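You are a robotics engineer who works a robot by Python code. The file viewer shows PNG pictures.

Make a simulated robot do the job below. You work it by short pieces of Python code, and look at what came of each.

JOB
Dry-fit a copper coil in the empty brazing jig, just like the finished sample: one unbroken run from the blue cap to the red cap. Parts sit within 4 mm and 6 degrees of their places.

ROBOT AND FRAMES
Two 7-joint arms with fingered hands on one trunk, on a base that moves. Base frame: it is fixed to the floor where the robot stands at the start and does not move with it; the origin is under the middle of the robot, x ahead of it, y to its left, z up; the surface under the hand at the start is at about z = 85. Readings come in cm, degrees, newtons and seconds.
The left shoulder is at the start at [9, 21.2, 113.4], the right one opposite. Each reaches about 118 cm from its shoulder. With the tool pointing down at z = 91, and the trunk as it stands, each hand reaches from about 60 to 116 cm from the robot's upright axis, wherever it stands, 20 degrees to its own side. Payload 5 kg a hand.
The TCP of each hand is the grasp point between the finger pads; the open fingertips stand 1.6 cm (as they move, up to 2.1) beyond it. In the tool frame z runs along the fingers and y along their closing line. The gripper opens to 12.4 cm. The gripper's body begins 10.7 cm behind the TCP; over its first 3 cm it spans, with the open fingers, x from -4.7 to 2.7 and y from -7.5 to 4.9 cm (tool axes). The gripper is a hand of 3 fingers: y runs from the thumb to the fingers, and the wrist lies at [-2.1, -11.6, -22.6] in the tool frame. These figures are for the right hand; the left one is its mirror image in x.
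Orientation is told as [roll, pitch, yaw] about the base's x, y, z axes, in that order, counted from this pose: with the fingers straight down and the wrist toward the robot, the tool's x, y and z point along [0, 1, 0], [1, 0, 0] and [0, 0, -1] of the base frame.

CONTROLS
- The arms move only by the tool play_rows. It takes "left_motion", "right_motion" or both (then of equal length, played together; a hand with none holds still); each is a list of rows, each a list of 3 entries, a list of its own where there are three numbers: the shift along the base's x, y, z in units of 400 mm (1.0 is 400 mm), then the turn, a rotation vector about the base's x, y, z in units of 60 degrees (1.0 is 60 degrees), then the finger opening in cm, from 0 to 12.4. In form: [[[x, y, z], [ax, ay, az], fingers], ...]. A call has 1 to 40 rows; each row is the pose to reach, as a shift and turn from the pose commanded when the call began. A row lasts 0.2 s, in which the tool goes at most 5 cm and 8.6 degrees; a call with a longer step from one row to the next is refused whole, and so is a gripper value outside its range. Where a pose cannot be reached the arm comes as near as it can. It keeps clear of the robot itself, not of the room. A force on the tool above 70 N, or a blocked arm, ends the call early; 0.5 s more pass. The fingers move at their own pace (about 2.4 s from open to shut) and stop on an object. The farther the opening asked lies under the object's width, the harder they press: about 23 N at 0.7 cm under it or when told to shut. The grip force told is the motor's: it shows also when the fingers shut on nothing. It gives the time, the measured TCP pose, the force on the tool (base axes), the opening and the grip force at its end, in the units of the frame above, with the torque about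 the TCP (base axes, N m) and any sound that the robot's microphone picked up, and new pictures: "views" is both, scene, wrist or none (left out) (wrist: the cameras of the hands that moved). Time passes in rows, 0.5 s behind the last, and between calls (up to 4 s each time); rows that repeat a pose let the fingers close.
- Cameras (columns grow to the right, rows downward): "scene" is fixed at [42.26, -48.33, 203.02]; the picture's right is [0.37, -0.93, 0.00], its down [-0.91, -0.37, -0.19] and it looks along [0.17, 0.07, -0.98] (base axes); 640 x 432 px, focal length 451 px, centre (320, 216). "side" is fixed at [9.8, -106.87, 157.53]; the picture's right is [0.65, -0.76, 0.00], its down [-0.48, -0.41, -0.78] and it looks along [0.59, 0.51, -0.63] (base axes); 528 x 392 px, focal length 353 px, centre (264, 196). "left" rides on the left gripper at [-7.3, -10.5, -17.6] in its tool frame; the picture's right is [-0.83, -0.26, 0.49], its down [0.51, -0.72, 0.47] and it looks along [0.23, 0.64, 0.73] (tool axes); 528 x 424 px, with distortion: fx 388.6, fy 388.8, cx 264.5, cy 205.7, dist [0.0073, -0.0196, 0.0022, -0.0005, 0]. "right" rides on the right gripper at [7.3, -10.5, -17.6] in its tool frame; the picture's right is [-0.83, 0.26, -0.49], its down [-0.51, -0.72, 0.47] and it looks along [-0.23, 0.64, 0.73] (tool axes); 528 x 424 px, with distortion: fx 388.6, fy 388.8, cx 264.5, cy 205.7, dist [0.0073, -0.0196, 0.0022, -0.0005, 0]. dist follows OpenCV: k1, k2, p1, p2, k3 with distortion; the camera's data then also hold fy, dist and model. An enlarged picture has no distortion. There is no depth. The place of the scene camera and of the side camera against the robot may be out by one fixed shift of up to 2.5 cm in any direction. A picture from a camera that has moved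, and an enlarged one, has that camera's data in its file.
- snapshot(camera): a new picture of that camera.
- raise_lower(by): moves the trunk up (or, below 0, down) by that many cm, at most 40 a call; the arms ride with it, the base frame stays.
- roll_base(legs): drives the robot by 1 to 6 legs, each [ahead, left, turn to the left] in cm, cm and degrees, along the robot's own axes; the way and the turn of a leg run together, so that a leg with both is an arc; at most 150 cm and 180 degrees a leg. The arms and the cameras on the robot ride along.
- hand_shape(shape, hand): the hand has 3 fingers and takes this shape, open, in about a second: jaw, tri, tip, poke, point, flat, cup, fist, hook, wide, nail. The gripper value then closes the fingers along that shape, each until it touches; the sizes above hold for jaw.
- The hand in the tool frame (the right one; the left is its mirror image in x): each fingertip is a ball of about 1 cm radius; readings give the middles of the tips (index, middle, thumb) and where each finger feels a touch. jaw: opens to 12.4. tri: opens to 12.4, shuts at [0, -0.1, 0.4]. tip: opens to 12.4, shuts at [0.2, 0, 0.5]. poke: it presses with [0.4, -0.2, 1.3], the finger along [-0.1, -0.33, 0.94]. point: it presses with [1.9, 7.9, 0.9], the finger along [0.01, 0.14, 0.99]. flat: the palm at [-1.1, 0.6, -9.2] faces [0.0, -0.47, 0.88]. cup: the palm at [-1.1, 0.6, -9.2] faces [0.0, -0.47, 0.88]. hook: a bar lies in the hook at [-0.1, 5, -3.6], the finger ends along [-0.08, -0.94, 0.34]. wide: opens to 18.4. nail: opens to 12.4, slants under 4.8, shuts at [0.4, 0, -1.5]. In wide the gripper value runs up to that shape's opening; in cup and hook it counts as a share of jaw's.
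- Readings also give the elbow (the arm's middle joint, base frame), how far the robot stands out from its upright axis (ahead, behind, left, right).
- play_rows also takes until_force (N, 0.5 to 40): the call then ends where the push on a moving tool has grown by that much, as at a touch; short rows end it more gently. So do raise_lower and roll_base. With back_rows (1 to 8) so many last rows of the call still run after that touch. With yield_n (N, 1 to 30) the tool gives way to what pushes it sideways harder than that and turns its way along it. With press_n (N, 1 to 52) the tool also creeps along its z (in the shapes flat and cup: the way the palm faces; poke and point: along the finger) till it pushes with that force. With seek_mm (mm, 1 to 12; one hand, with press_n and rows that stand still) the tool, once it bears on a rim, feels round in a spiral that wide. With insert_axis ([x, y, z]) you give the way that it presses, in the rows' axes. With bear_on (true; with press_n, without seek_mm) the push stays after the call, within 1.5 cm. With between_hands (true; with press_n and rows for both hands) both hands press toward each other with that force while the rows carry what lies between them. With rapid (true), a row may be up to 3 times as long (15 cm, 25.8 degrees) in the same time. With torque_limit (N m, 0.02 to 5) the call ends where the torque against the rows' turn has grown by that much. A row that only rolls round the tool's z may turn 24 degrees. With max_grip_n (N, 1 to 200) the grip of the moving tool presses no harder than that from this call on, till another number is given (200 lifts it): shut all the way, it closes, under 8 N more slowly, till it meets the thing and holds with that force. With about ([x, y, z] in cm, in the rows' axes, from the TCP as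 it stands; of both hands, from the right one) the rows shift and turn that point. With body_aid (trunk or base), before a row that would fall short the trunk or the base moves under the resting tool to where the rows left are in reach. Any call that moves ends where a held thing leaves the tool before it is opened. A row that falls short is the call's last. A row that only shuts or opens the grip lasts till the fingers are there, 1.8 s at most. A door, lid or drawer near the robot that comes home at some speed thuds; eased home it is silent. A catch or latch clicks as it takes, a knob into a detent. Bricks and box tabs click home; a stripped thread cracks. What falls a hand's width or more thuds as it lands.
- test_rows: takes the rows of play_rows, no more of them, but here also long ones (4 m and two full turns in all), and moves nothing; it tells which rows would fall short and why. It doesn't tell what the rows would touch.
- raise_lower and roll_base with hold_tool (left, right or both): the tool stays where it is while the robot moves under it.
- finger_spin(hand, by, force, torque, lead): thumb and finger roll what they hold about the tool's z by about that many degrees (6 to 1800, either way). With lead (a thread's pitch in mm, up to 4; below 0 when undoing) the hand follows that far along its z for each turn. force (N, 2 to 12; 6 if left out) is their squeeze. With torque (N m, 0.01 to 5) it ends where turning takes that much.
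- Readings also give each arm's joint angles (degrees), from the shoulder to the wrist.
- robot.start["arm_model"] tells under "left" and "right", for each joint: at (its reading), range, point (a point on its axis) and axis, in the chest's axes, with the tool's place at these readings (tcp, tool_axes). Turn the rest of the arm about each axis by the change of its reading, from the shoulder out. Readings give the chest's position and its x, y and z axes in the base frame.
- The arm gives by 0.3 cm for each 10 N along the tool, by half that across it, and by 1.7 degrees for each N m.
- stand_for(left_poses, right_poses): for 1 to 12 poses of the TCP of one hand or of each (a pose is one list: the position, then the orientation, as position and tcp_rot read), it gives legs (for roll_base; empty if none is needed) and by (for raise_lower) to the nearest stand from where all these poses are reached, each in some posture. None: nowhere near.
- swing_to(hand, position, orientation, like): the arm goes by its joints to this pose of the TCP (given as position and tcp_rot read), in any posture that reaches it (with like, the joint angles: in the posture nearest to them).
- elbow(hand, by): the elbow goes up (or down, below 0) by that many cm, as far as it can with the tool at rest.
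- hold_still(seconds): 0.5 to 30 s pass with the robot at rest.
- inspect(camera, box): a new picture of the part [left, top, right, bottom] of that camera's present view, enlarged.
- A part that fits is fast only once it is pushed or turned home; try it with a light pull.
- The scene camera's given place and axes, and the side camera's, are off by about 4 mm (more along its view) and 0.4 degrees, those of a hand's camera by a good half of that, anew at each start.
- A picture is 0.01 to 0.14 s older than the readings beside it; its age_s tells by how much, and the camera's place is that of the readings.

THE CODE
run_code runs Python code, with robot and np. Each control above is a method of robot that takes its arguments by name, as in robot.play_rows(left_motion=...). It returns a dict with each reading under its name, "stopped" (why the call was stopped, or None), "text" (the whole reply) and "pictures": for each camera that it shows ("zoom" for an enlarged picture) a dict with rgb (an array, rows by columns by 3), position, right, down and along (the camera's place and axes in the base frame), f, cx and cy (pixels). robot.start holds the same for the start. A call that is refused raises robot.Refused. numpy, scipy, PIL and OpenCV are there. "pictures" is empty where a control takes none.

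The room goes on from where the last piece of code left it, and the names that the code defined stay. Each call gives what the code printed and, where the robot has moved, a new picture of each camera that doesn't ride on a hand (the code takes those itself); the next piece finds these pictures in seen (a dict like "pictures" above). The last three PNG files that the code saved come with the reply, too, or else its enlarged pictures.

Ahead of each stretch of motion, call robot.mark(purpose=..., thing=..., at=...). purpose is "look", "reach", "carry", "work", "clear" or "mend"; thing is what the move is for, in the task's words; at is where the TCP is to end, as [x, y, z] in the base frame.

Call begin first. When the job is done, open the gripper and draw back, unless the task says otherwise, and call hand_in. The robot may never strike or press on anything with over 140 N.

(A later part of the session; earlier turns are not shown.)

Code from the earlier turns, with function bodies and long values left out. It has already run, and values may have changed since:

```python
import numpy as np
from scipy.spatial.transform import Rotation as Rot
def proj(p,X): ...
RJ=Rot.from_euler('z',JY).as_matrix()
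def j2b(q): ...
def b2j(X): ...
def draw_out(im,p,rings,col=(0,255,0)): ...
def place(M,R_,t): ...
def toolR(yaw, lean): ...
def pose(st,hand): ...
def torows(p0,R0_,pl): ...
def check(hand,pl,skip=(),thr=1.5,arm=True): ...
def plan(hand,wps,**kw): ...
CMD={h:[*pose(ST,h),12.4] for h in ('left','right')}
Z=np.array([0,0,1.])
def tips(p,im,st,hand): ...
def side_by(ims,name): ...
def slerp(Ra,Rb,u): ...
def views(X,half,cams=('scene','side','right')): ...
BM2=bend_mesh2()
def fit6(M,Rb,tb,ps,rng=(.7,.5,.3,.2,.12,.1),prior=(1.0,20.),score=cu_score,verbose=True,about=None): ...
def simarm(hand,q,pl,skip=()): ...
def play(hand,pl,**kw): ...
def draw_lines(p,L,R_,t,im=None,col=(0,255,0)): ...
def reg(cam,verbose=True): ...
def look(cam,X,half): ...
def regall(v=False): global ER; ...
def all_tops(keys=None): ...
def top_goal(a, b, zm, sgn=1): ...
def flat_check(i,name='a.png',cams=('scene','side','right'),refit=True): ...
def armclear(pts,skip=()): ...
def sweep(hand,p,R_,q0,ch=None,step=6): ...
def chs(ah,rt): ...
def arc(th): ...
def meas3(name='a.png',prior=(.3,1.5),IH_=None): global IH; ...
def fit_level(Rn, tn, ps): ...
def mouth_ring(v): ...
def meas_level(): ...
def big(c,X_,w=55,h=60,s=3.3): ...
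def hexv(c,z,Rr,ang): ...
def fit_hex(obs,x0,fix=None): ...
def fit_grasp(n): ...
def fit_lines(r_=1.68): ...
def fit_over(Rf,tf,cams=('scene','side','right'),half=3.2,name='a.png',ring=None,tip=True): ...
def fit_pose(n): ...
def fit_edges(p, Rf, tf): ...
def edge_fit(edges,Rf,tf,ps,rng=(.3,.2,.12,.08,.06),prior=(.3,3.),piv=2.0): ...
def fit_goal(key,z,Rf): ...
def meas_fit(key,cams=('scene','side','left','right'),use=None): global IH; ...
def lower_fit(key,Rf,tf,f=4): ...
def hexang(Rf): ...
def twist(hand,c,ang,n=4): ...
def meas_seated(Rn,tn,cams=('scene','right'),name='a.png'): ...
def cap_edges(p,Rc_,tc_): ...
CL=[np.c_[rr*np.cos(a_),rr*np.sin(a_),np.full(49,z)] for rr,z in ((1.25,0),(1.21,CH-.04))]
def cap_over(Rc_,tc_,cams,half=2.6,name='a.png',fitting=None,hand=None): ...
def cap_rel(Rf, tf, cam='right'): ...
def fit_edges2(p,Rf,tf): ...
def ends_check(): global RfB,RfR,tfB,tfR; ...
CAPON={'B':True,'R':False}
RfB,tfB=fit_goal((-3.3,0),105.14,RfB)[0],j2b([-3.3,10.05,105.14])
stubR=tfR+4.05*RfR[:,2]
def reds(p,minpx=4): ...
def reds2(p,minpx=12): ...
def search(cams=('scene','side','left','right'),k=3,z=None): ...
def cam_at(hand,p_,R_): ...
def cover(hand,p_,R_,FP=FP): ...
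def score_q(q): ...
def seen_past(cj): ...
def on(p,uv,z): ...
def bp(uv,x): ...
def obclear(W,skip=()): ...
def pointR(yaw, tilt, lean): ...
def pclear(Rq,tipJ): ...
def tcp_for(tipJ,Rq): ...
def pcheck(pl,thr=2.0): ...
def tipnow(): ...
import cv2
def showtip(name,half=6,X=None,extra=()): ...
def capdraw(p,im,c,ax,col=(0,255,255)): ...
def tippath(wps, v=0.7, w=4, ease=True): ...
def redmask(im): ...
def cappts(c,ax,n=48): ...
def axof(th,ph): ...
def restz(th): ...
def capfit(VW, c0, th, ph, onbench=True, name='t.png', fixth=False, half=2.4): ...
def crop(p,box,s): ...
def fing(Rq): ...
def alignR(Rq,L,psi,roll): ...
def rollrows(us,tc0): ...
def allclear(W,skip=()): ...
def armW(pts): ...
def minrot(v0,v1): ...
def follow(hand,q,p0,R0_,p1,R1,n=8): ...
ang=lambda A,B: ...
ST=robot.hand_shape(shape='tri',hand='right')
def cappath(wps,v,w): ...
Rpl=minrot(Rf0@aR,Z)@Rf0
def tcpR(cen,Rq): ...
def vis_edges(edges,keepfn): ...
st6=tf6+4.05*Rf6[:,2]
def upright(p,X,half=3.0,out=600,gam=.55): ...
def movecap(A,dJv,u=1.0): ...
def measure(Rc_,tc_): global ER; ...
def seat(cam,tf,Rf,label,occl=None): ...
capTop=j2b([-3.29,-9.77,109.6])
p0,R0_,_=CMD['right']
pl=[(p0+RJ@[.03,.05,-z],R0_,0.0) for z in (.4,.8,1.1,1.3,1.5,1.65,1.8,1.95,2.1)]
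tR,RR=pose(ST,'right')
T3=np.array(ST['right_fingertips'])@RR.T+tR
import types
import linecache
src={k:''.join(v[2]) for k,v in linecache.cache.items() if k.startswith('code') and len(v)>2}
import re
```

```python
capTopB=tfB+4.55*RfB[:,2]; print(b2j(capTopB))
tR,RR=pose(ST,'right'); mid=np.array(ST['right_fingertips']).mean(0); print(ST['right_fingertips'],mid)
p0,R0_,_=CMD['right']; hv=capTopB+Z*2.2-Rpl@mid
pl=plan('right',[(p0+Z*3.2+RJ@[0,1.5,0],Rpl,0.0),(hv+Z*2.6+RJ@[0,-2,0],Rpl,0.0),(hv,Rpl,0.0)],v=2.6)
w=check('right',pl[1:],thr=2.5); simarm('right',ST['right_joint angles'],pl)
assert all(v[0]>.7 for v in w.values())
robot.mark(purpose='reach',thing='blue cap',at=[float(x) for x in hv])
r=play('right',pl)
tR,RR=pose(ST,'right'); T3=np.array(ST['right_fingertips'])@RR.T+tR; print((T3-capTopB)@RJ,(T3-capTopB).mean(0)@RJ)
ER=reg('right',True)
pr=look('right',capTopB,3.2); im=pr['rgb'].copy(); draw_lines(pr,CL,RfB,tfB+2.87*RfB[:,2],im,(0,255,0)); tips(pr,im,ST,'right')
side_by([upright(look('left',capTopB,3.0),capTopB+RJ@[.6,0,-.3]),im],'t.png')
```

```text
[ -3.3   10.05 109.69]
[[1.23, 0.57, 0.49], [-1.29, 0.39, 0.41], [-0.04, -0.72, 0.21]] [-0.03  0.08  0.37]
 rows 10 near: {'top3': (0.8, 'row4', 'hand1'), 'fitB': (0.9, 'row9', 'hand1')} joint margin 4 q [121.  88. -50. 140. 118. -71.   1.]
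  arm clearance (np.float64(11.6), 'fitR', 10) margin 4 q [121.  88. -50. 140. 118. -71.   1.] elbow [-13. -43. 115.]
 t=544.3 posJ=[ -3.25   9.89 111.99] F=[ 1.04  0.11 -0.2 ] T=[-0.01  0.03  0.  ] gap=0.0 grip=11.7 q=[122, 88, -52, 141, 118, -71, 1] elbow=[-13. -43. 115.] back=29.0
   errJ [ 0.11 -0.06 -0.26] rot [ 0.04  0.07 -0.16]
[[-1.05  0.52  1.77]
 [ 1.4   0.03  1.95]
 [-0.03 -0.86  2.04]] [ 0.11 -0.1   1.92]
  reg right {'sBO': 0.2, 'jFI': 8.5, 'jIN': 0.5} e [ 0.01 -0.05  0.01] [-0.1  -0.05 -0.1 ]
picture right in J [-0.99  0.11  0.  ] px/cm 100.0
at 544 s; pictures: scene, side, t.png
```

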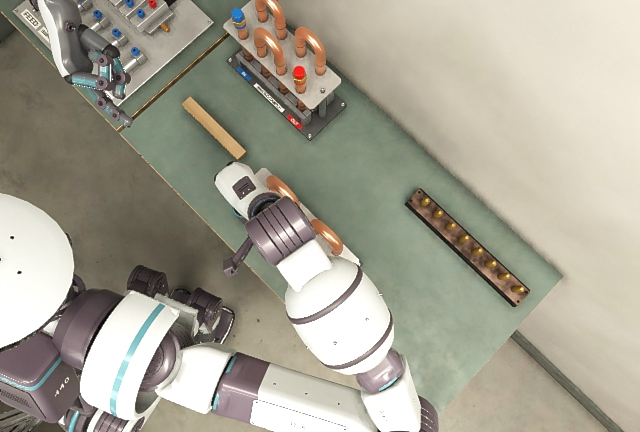

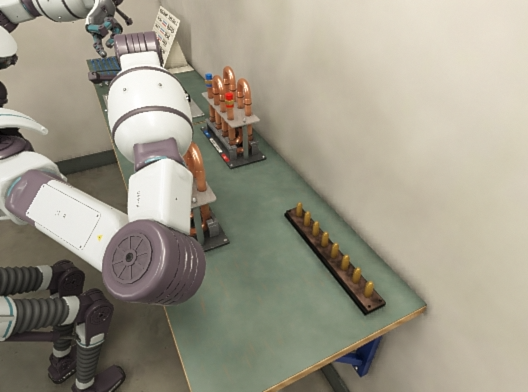

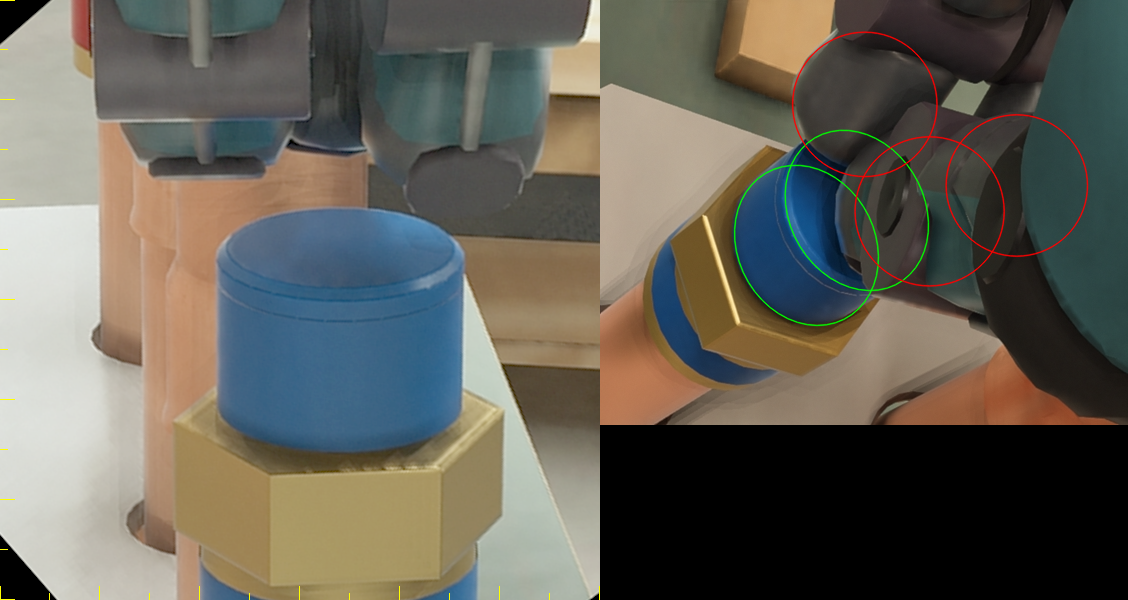

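```python
p0,R0_,_=CMD['right']
pl=[(p0+RJ@[-.1,.08,-z],R0_,0.0) for z in (.35,.7,.95,1.15,1.3,1.45,1.6,1.75,1.9,2.05)]
print(robot.test_rows(right_motion=torows(p0,R0_,pl))['text'][:100])
robot.mark(purpose='work',thing='blue cap',at=[float(x) for x in pl[-1][0]])
r=play('right',pl,until_force=17)
tR,RR=pose(ST,'right'); T3=np.array(ST['right_fingertips'])@RR.T+tR; print((T3-capTopB)@RJ)
side_by([upright(look('left',capTopB,3.0),capTopB+RJ@[.6,0,-.3]),look('right',capTopB,3.2)['rgb']],'t.png')
```

```text
every row is in reach
right fingertips at the last pose, as now bent (base frame): [[54.8, -27.3, 10
 t=546.5 posJ=[ -3.47  10.17 111.27] F=[-0.43  0.25  3.6 ] T=[-0.08 -0.01 -0.01] gap=0.0 grip=11.9 q=[121, 89, -52, 141, 117, -70, 0] elbow=[-14. -43. 115.] back=29.0
   ['heard: snap', "stopped in row 8 (right hand): the force on the tool changed by as much as was asked; the commanded pose now lies on the row's line, as far along as the tool got"]
   errJ [-0.01  0.14  1.07] rot [ 0.12 -0.05 -0.07]
[[-1.26  0.79  1.05]
 [ 1.19  0.31  1.23]
 [-0.25 -0.37  1.34]]
picture right in J [-0.99  0.1   0.  ] px/cm 100.0
at 547 s; pictures: scene, side, t.png
```

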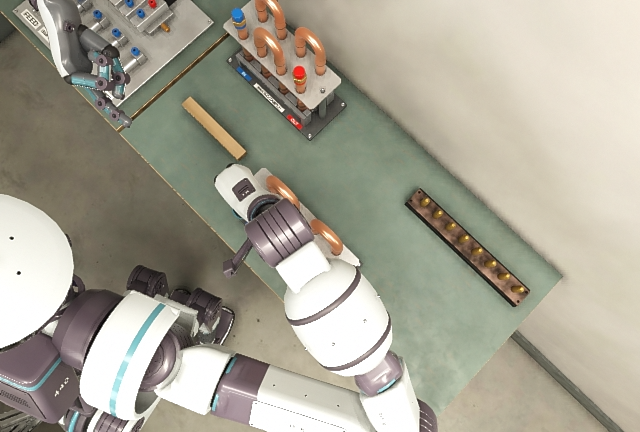

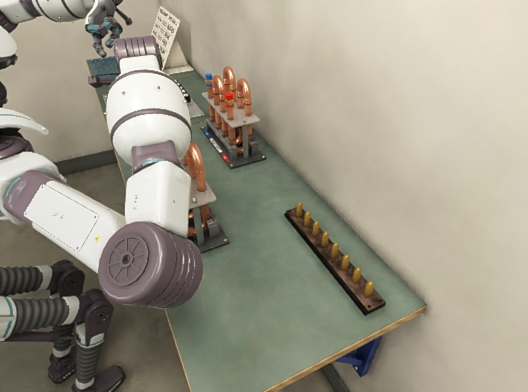

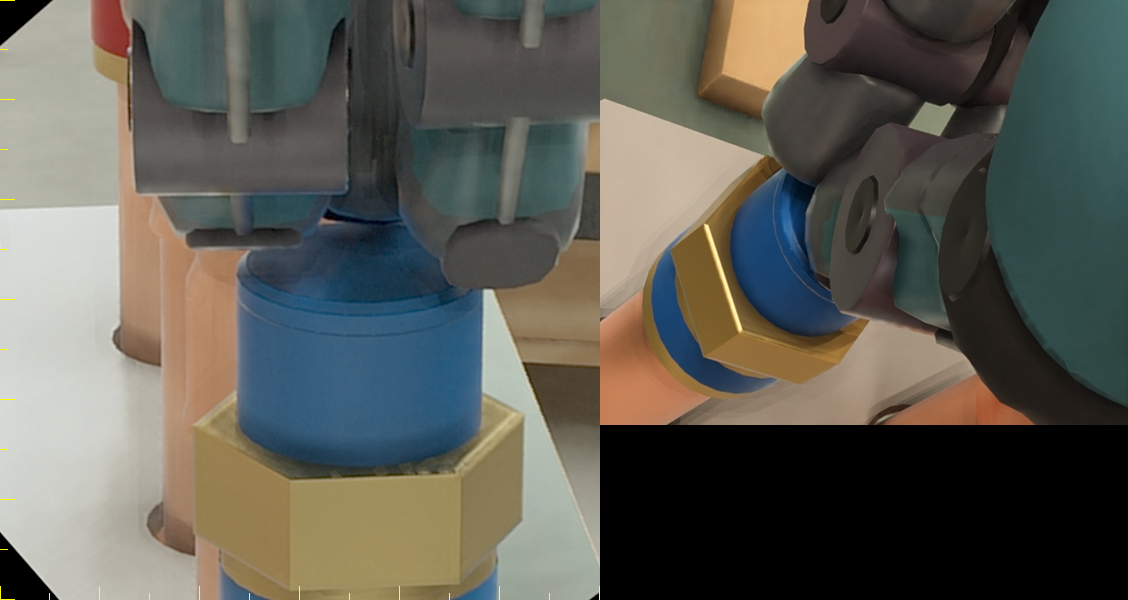

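```python
def strip(cam,xyJ,r=1.25,z0=99.5,z1=111,half=2.2,ppc=50,p=None):
    c=j2b([*xyJ,(z0+z1)/2]); p=p or look(cam,c,(z1-z0)/2+.6)
    if p is None: return None
    v=(np.array(p['position'])-c)*[1,1,0]; v/=np.linalg.norm(v); e1=np.cross(Z,v)
    zs=np.arange(z1,z0,-1/ppc); us=np.arange(-half,half,1/ppc); U,Zz=np.meshgrid(us,zs)
    W=(c*[1,1,0]+r*v)+U[...,None]*e1+Zz[...,None]*Z
    uv=proj(p,W.reshape(-1,3)).reshape(*U.shape,2).astype(np.float32); im=cv2.remap(p['rgb'],uv[...,0],uv[...,1],cv2.INTER_CUBIC)
    for z in np.arange(np.ceil(z0),z1+.01,1):
        y=int((z1-z)*ppc); cv2.line(im,(0,y),(12,y),(255,255,0),1); cv2.putText(im,'%d'%z,(14,y+4),0,.35,(255,255,0),1)
    return im
sx=24.62; sy=[43.0,36.4,29.8,23.2]
ims=[strip('side',(sx,sy[3])),strip('side',(sx,sy[2])),strip('side',(sx+6.6,sy[3])),strip('side',(3.3,-9.9)),strip('left',(-3.3,10.0)),strip('left',(3.3,10.0)),strip('right',(-3.3,10.0)),strip('right',(3.3,10.0))]
side_by([i for i in ims if i is not None],'t.png'); print([i is None for i in ims])
```

```text
[False, False, False, False, False, False, False, False]
at 547 s; pictures: t.png
```

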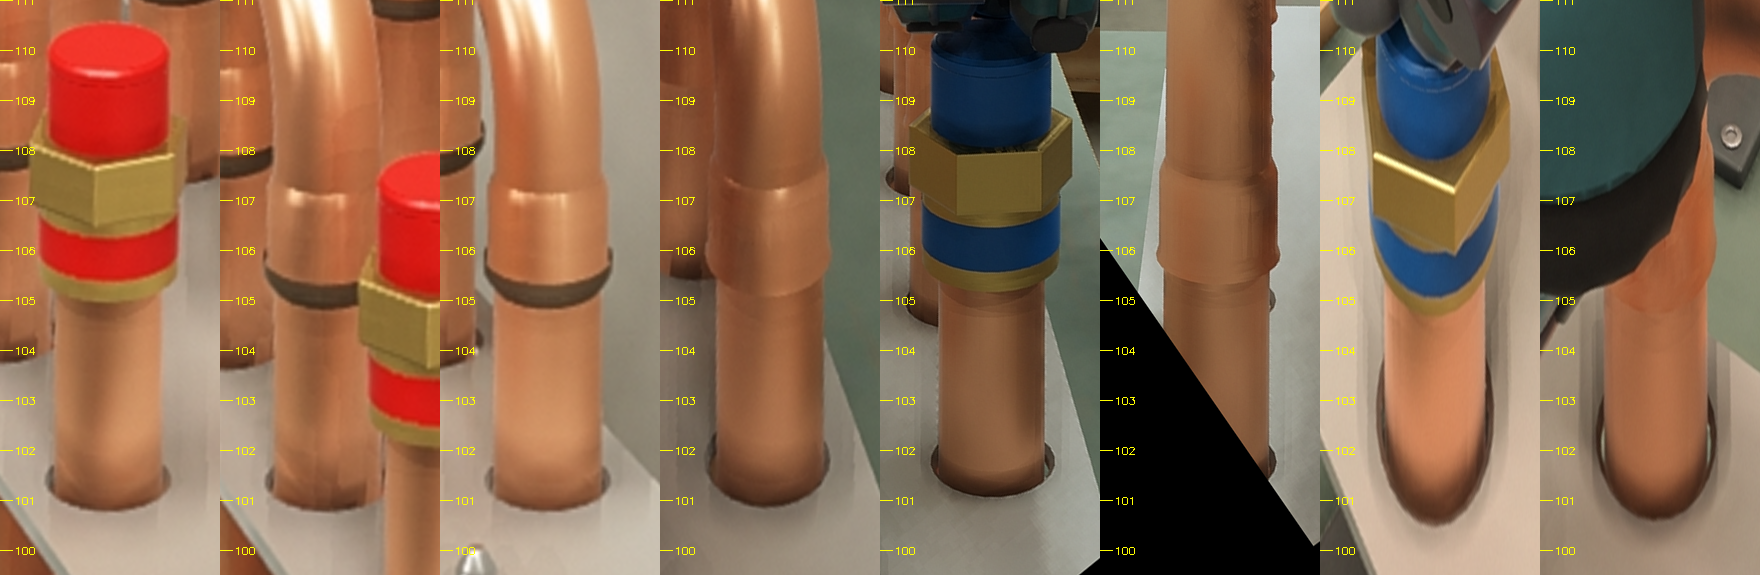

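```python
p0,R0_,_=CMD['right']; Rend=toolR(55,0)
pl=plan('right',[(p0+Z*4.5,Rpl,0.0),(j2b([-4,-4,120]),Rpl,3.0),(j2b([-9,-26,119]),slerp(Rpl,Rend,.5),9.0),(j2b([-19,-42,112]),Rend,12.0)],v=3.6)
w=check('right',pl[2:],thr=3); simarm('right',ST['right_joint angles'],pl)
tx=robot.test_rows(right_motion=torows(p0,R0_,pl))['text']; print(tx[:200])
assert 'every row is in reach' in tx and all(v[0]>1.5 for v in w.values())
robot.mark(purpose='clear',thing='copper coil',at=[float(x) for x in pl[-1][0]])
r=play('right',pl)
robot.mark(purpose='clear',thing='copper coil',at=[float(x) for x in CMD['left'][0]])
ST=robot.hand_shape(shape='jaw',hand='left'); CMD['left'][2]=ST['left_finger_gap']; print(ST['left_finger_gap'],ST['right_finger_gap'])
ims=[look(c,j2b([0,0,99]),19) for c in ('scene','side')]; side_by([p['rgb'] for p in ims],'t.png')
ims=[look(c,j2b([28,33,99]),19) for c in ('scene','side')]; side_by([p['rgb'] for p in ims],'u.png')
```

```text
rows 17 near: {} joint margin 2 q [ 133.  145.  -61.  112.  130. -105.  -51.]
  arm clearance (np.float64(11.7), 'fitR', 0) margin 2 q [ 133.  145.  -61.  112.  131. -105.  -51.] elbow [-59. -42. 109.]
every row is in reach
right fingertips at the last pose, as now bent (base frame): [[20.6, -69.0, 111.3], [22.0, -71.1, 111.4], [20.4, -70.5, 111.6]]
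 t=550.8 posJ=[-18.8  -41.73 111.68] F=[-0.37  0.61  0.1 ] T=[ 0.    0.02 -0.01] gap=6.66 grip=0.1 q=[138, 143, -60, 111, 129, -109, -47] elbow=[-56. -43. 106.] back=36.2
   errJ [ 0.2   0.27 -0.32] rot [ 0.08 -0.06  0.19]
11.4 11.75
at 553 s; pictures: scene, side, t.png, u.png
```

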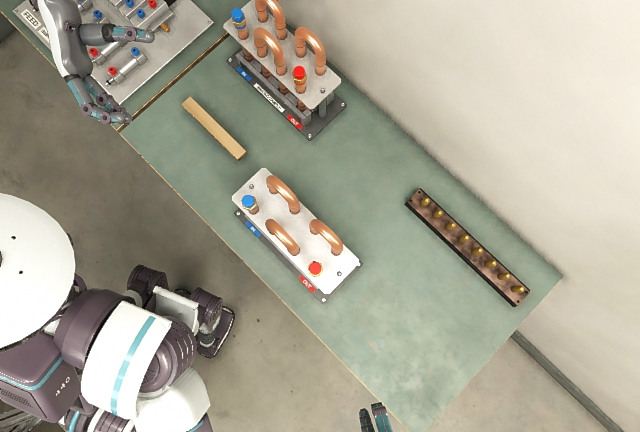

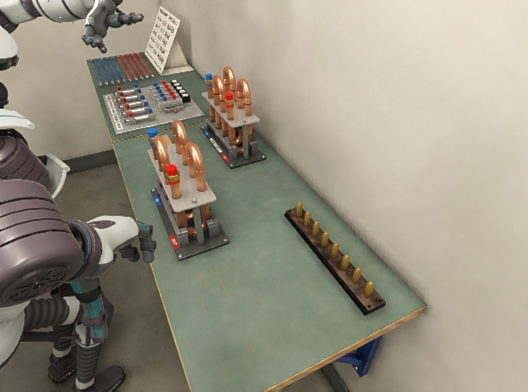

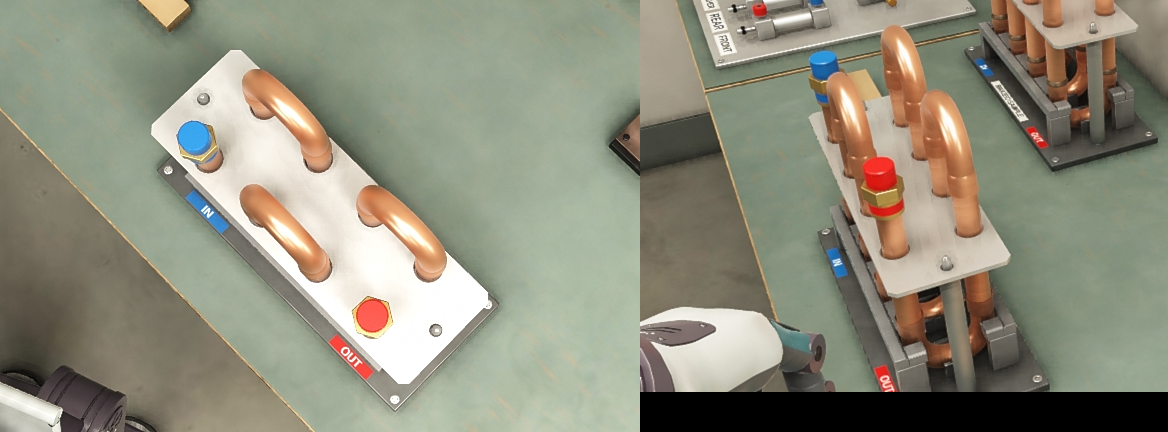

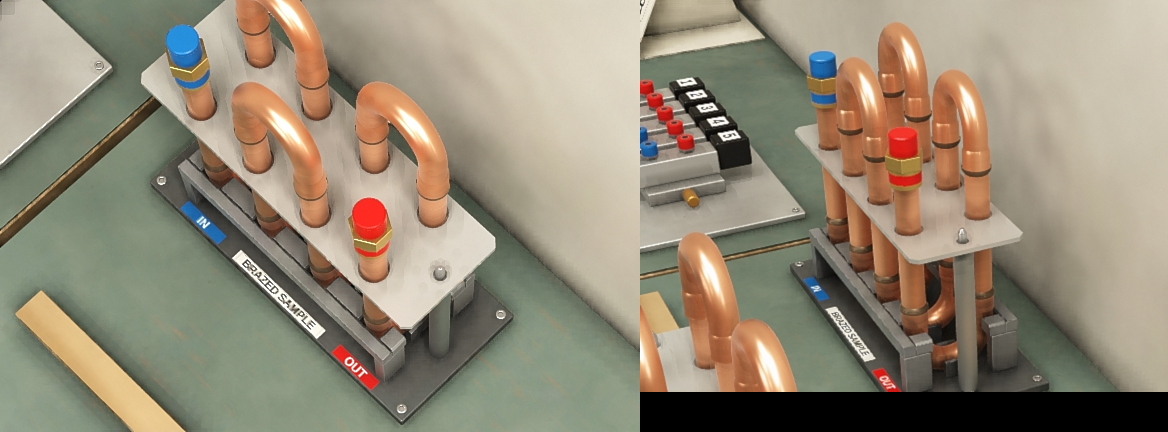

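```python
CAPON['R']=True; ends_check()
ims=[]
for a,b in (((-3.3,1),(-3.3,2)),((3.3,0),(3.3,1)),((3.3,2),(3.3,3))):
    Rg_,tg_=top_goal(a,b,105.12); ps=[p for c,p in views(tg_-.6*Z,5.2,('scene','side'))]
    Rb,tb=fit6(BM2,Rg_,tg_,ps,rng=(.3,.2,.12,.1),prior=(.4,4.))
    print(a,b,'centre',b2j(tb),'turn off nominal',np.degrees(Rot.from_matrix(Rb@Rg_.T).as_rotvec())@RJ)
    for p in ps[1:]:
        im=p['rgb'].copy(); draw_out(im,p,place(BM2,Rb,tb)); ims.append(im)
side_by(ims,'t.png')
s0=robot.start['pictures']['scene']['rgb']; s1=robot.snapshot(camera='scene')['pictures']['scene']['rgb']
side_by([s0,s1,(s0//2+s1//2)],'u.png')
```

```text
edge fit pts [42, 50] med 0.020 shift [-0.04 -0.06  0.07] rot [1.38 2.14 0.38]
B fitting [ -3.42  10.04 105.21] [ 0.04 -0.02  1.  ] hex 0.4
  edge fit pts [42, 55] med 0.016 shift [-0.02  0.08  0.02] rot [-1.8  -2.77 -0.06]
B cap [ -3.3   10.02 107.95] [-0.01  0.01  1.  ]
  edge fit pts [35, 78] med 0.018 shift [ 0.01 -0.02 -0.01] rot [ 2.37 -0.39  0.48]
R fitting [ -3.27  -9.79 105.07] [-0.   -0.01  1.  ] hex -1.3
  edge fit pts [42, 56] med 0.017 shift [0.04 0.11 0.08] rot [ 1.02  0.62 -0.  ]
R cap [ -3.25  -9.69 107.87] [ 0.01 -0.03  1.  ]
  fit: pts [239, 89] med 0.021 cm shiftJ [-0.09  0.03 -0.03] rotJ [-10.19   1.15   0.4 ]
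(-3.3, 1) (-3.3, 2) centre [ -3.43   0.04 107.99] turn off nominal [-10.19   1.15   0.4 ]
  fit: pts [211, 151] med 0.014 cm shiftJ [-0.04 -0.08  0.01] rotJ [-1.83  0.62 -0.23]
(3.3, 0) (3.3, 1) centre [  3.22   6.58 108.03] turn off nominal [-1.83  0.62 -0.23]
  fit: pts [214, 114] med 0.013 cm shiftJ [-0.08  0.06 -0.01] rotJ [-0.58  0.64 -0.21]
(3.3, 2) (3.3, 3) centre [  3.18  -6.5  108.01] turn off nominal [-0.58  0.64 -0.21]
at 558 s; pictures: a.png, t.png, u.png
```

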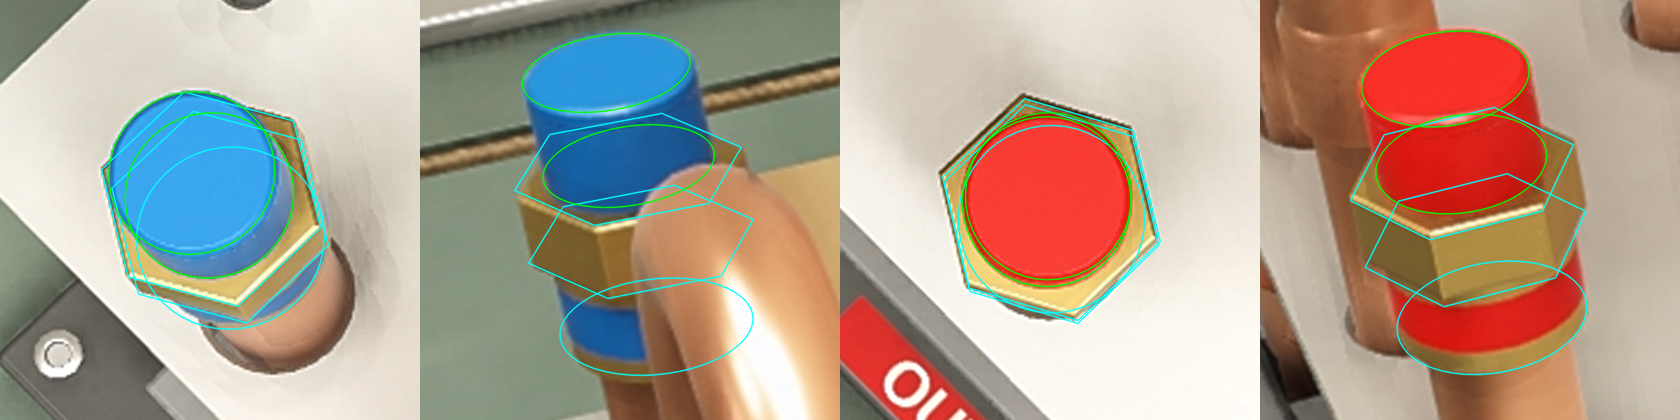

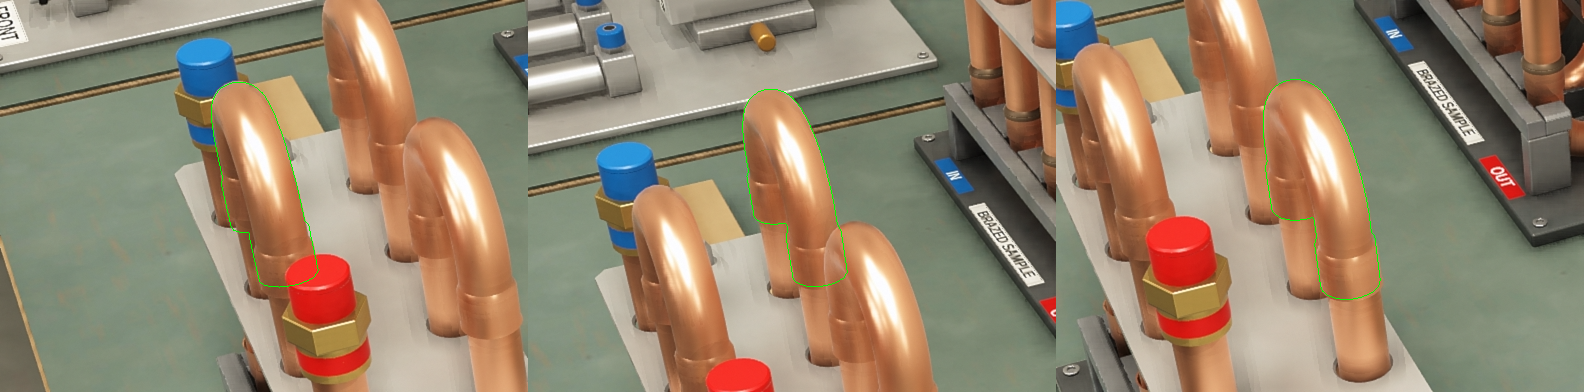

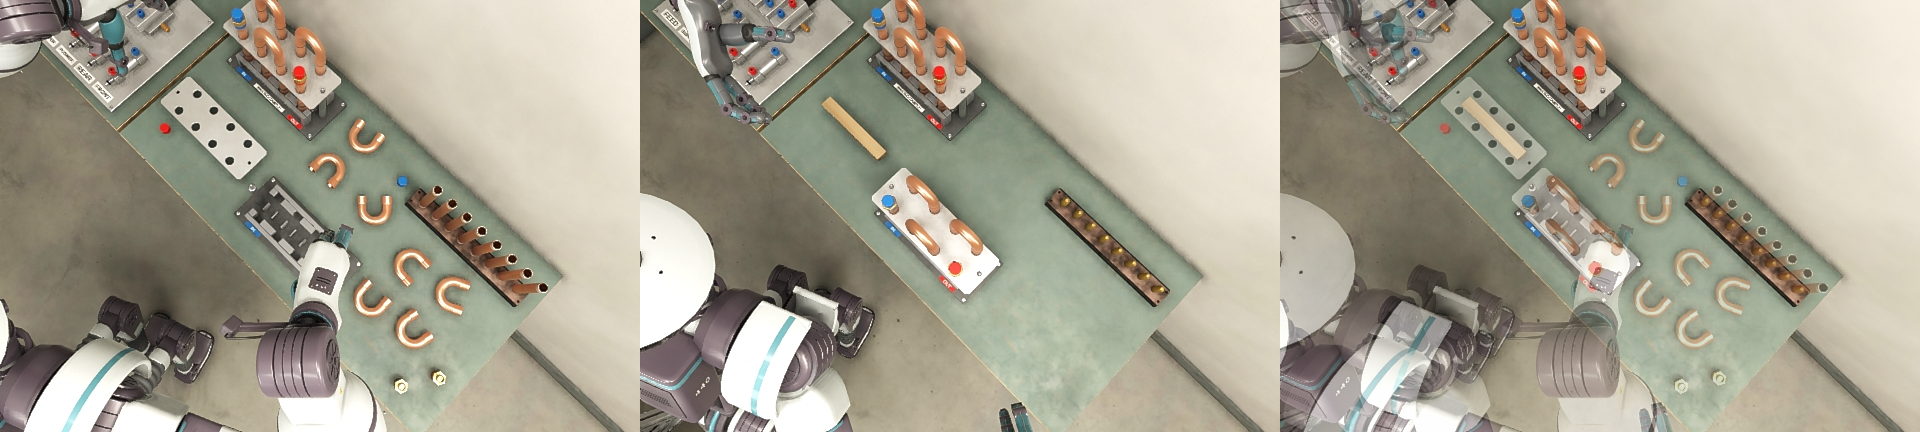

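```python
regall(False)
ims=[strip('side',(-3.3,3.3)),strip('side',(-3.3,-3.3)),strip('side',(3.3,9.9)),strip('side',(3.3,3.3)),strip('side',(3.3,-3.3)),strip('side',(3.3,-9.9)),strip('left',(-3.3,3.3)),strip('right',(-3.3,-3.3))]
print([i is None for i in ims]); side_by([i for i in ims if i is not None],'t.png')
Rg_,tg_=top_goal((-3.3,1),(-3.3,2),105.12); out=[]
for c,p in views(tg_-.6*Z,5.5,('scene','side','left','right')):
    im=p['rgb'].copy(); draw_out(im,p,place(BM2,Rg_,tg_)); out.append(im); print(c)
side_by(out[:2],'u.png')
if out[2:]: side_by(out[2:],'v.png')
```

```text
[False, False, False, False, False, False, False, False]
scene
side
left
at 564 s; pictures: t.png, u.png, v.png
```

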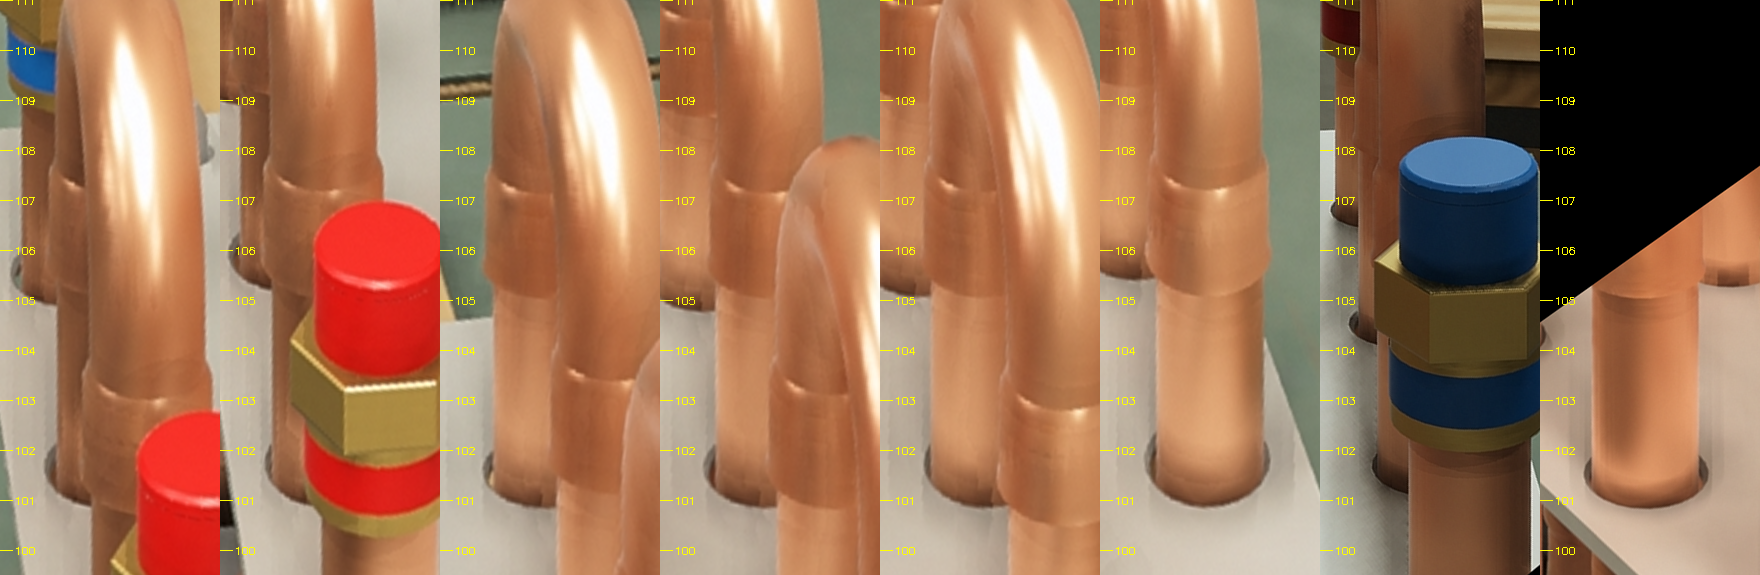

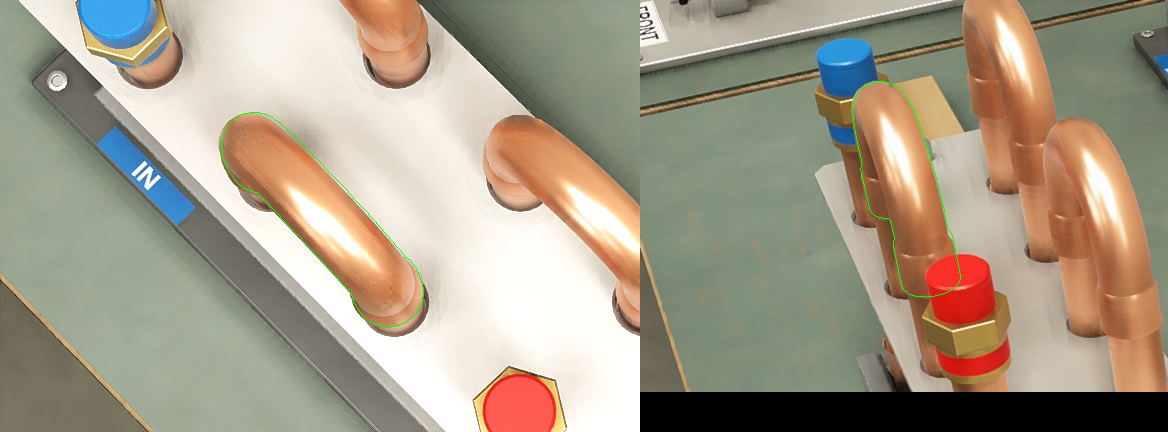

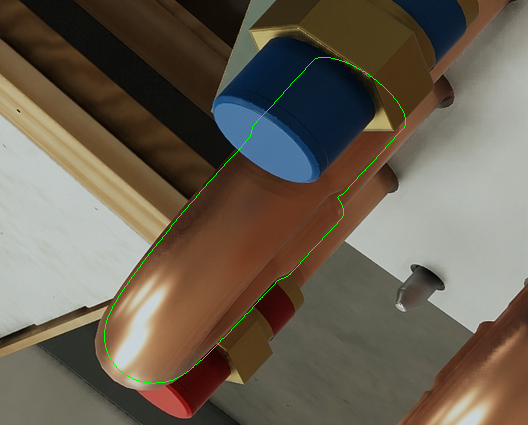

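Request:
hand_in()

```text
Handed in.
```

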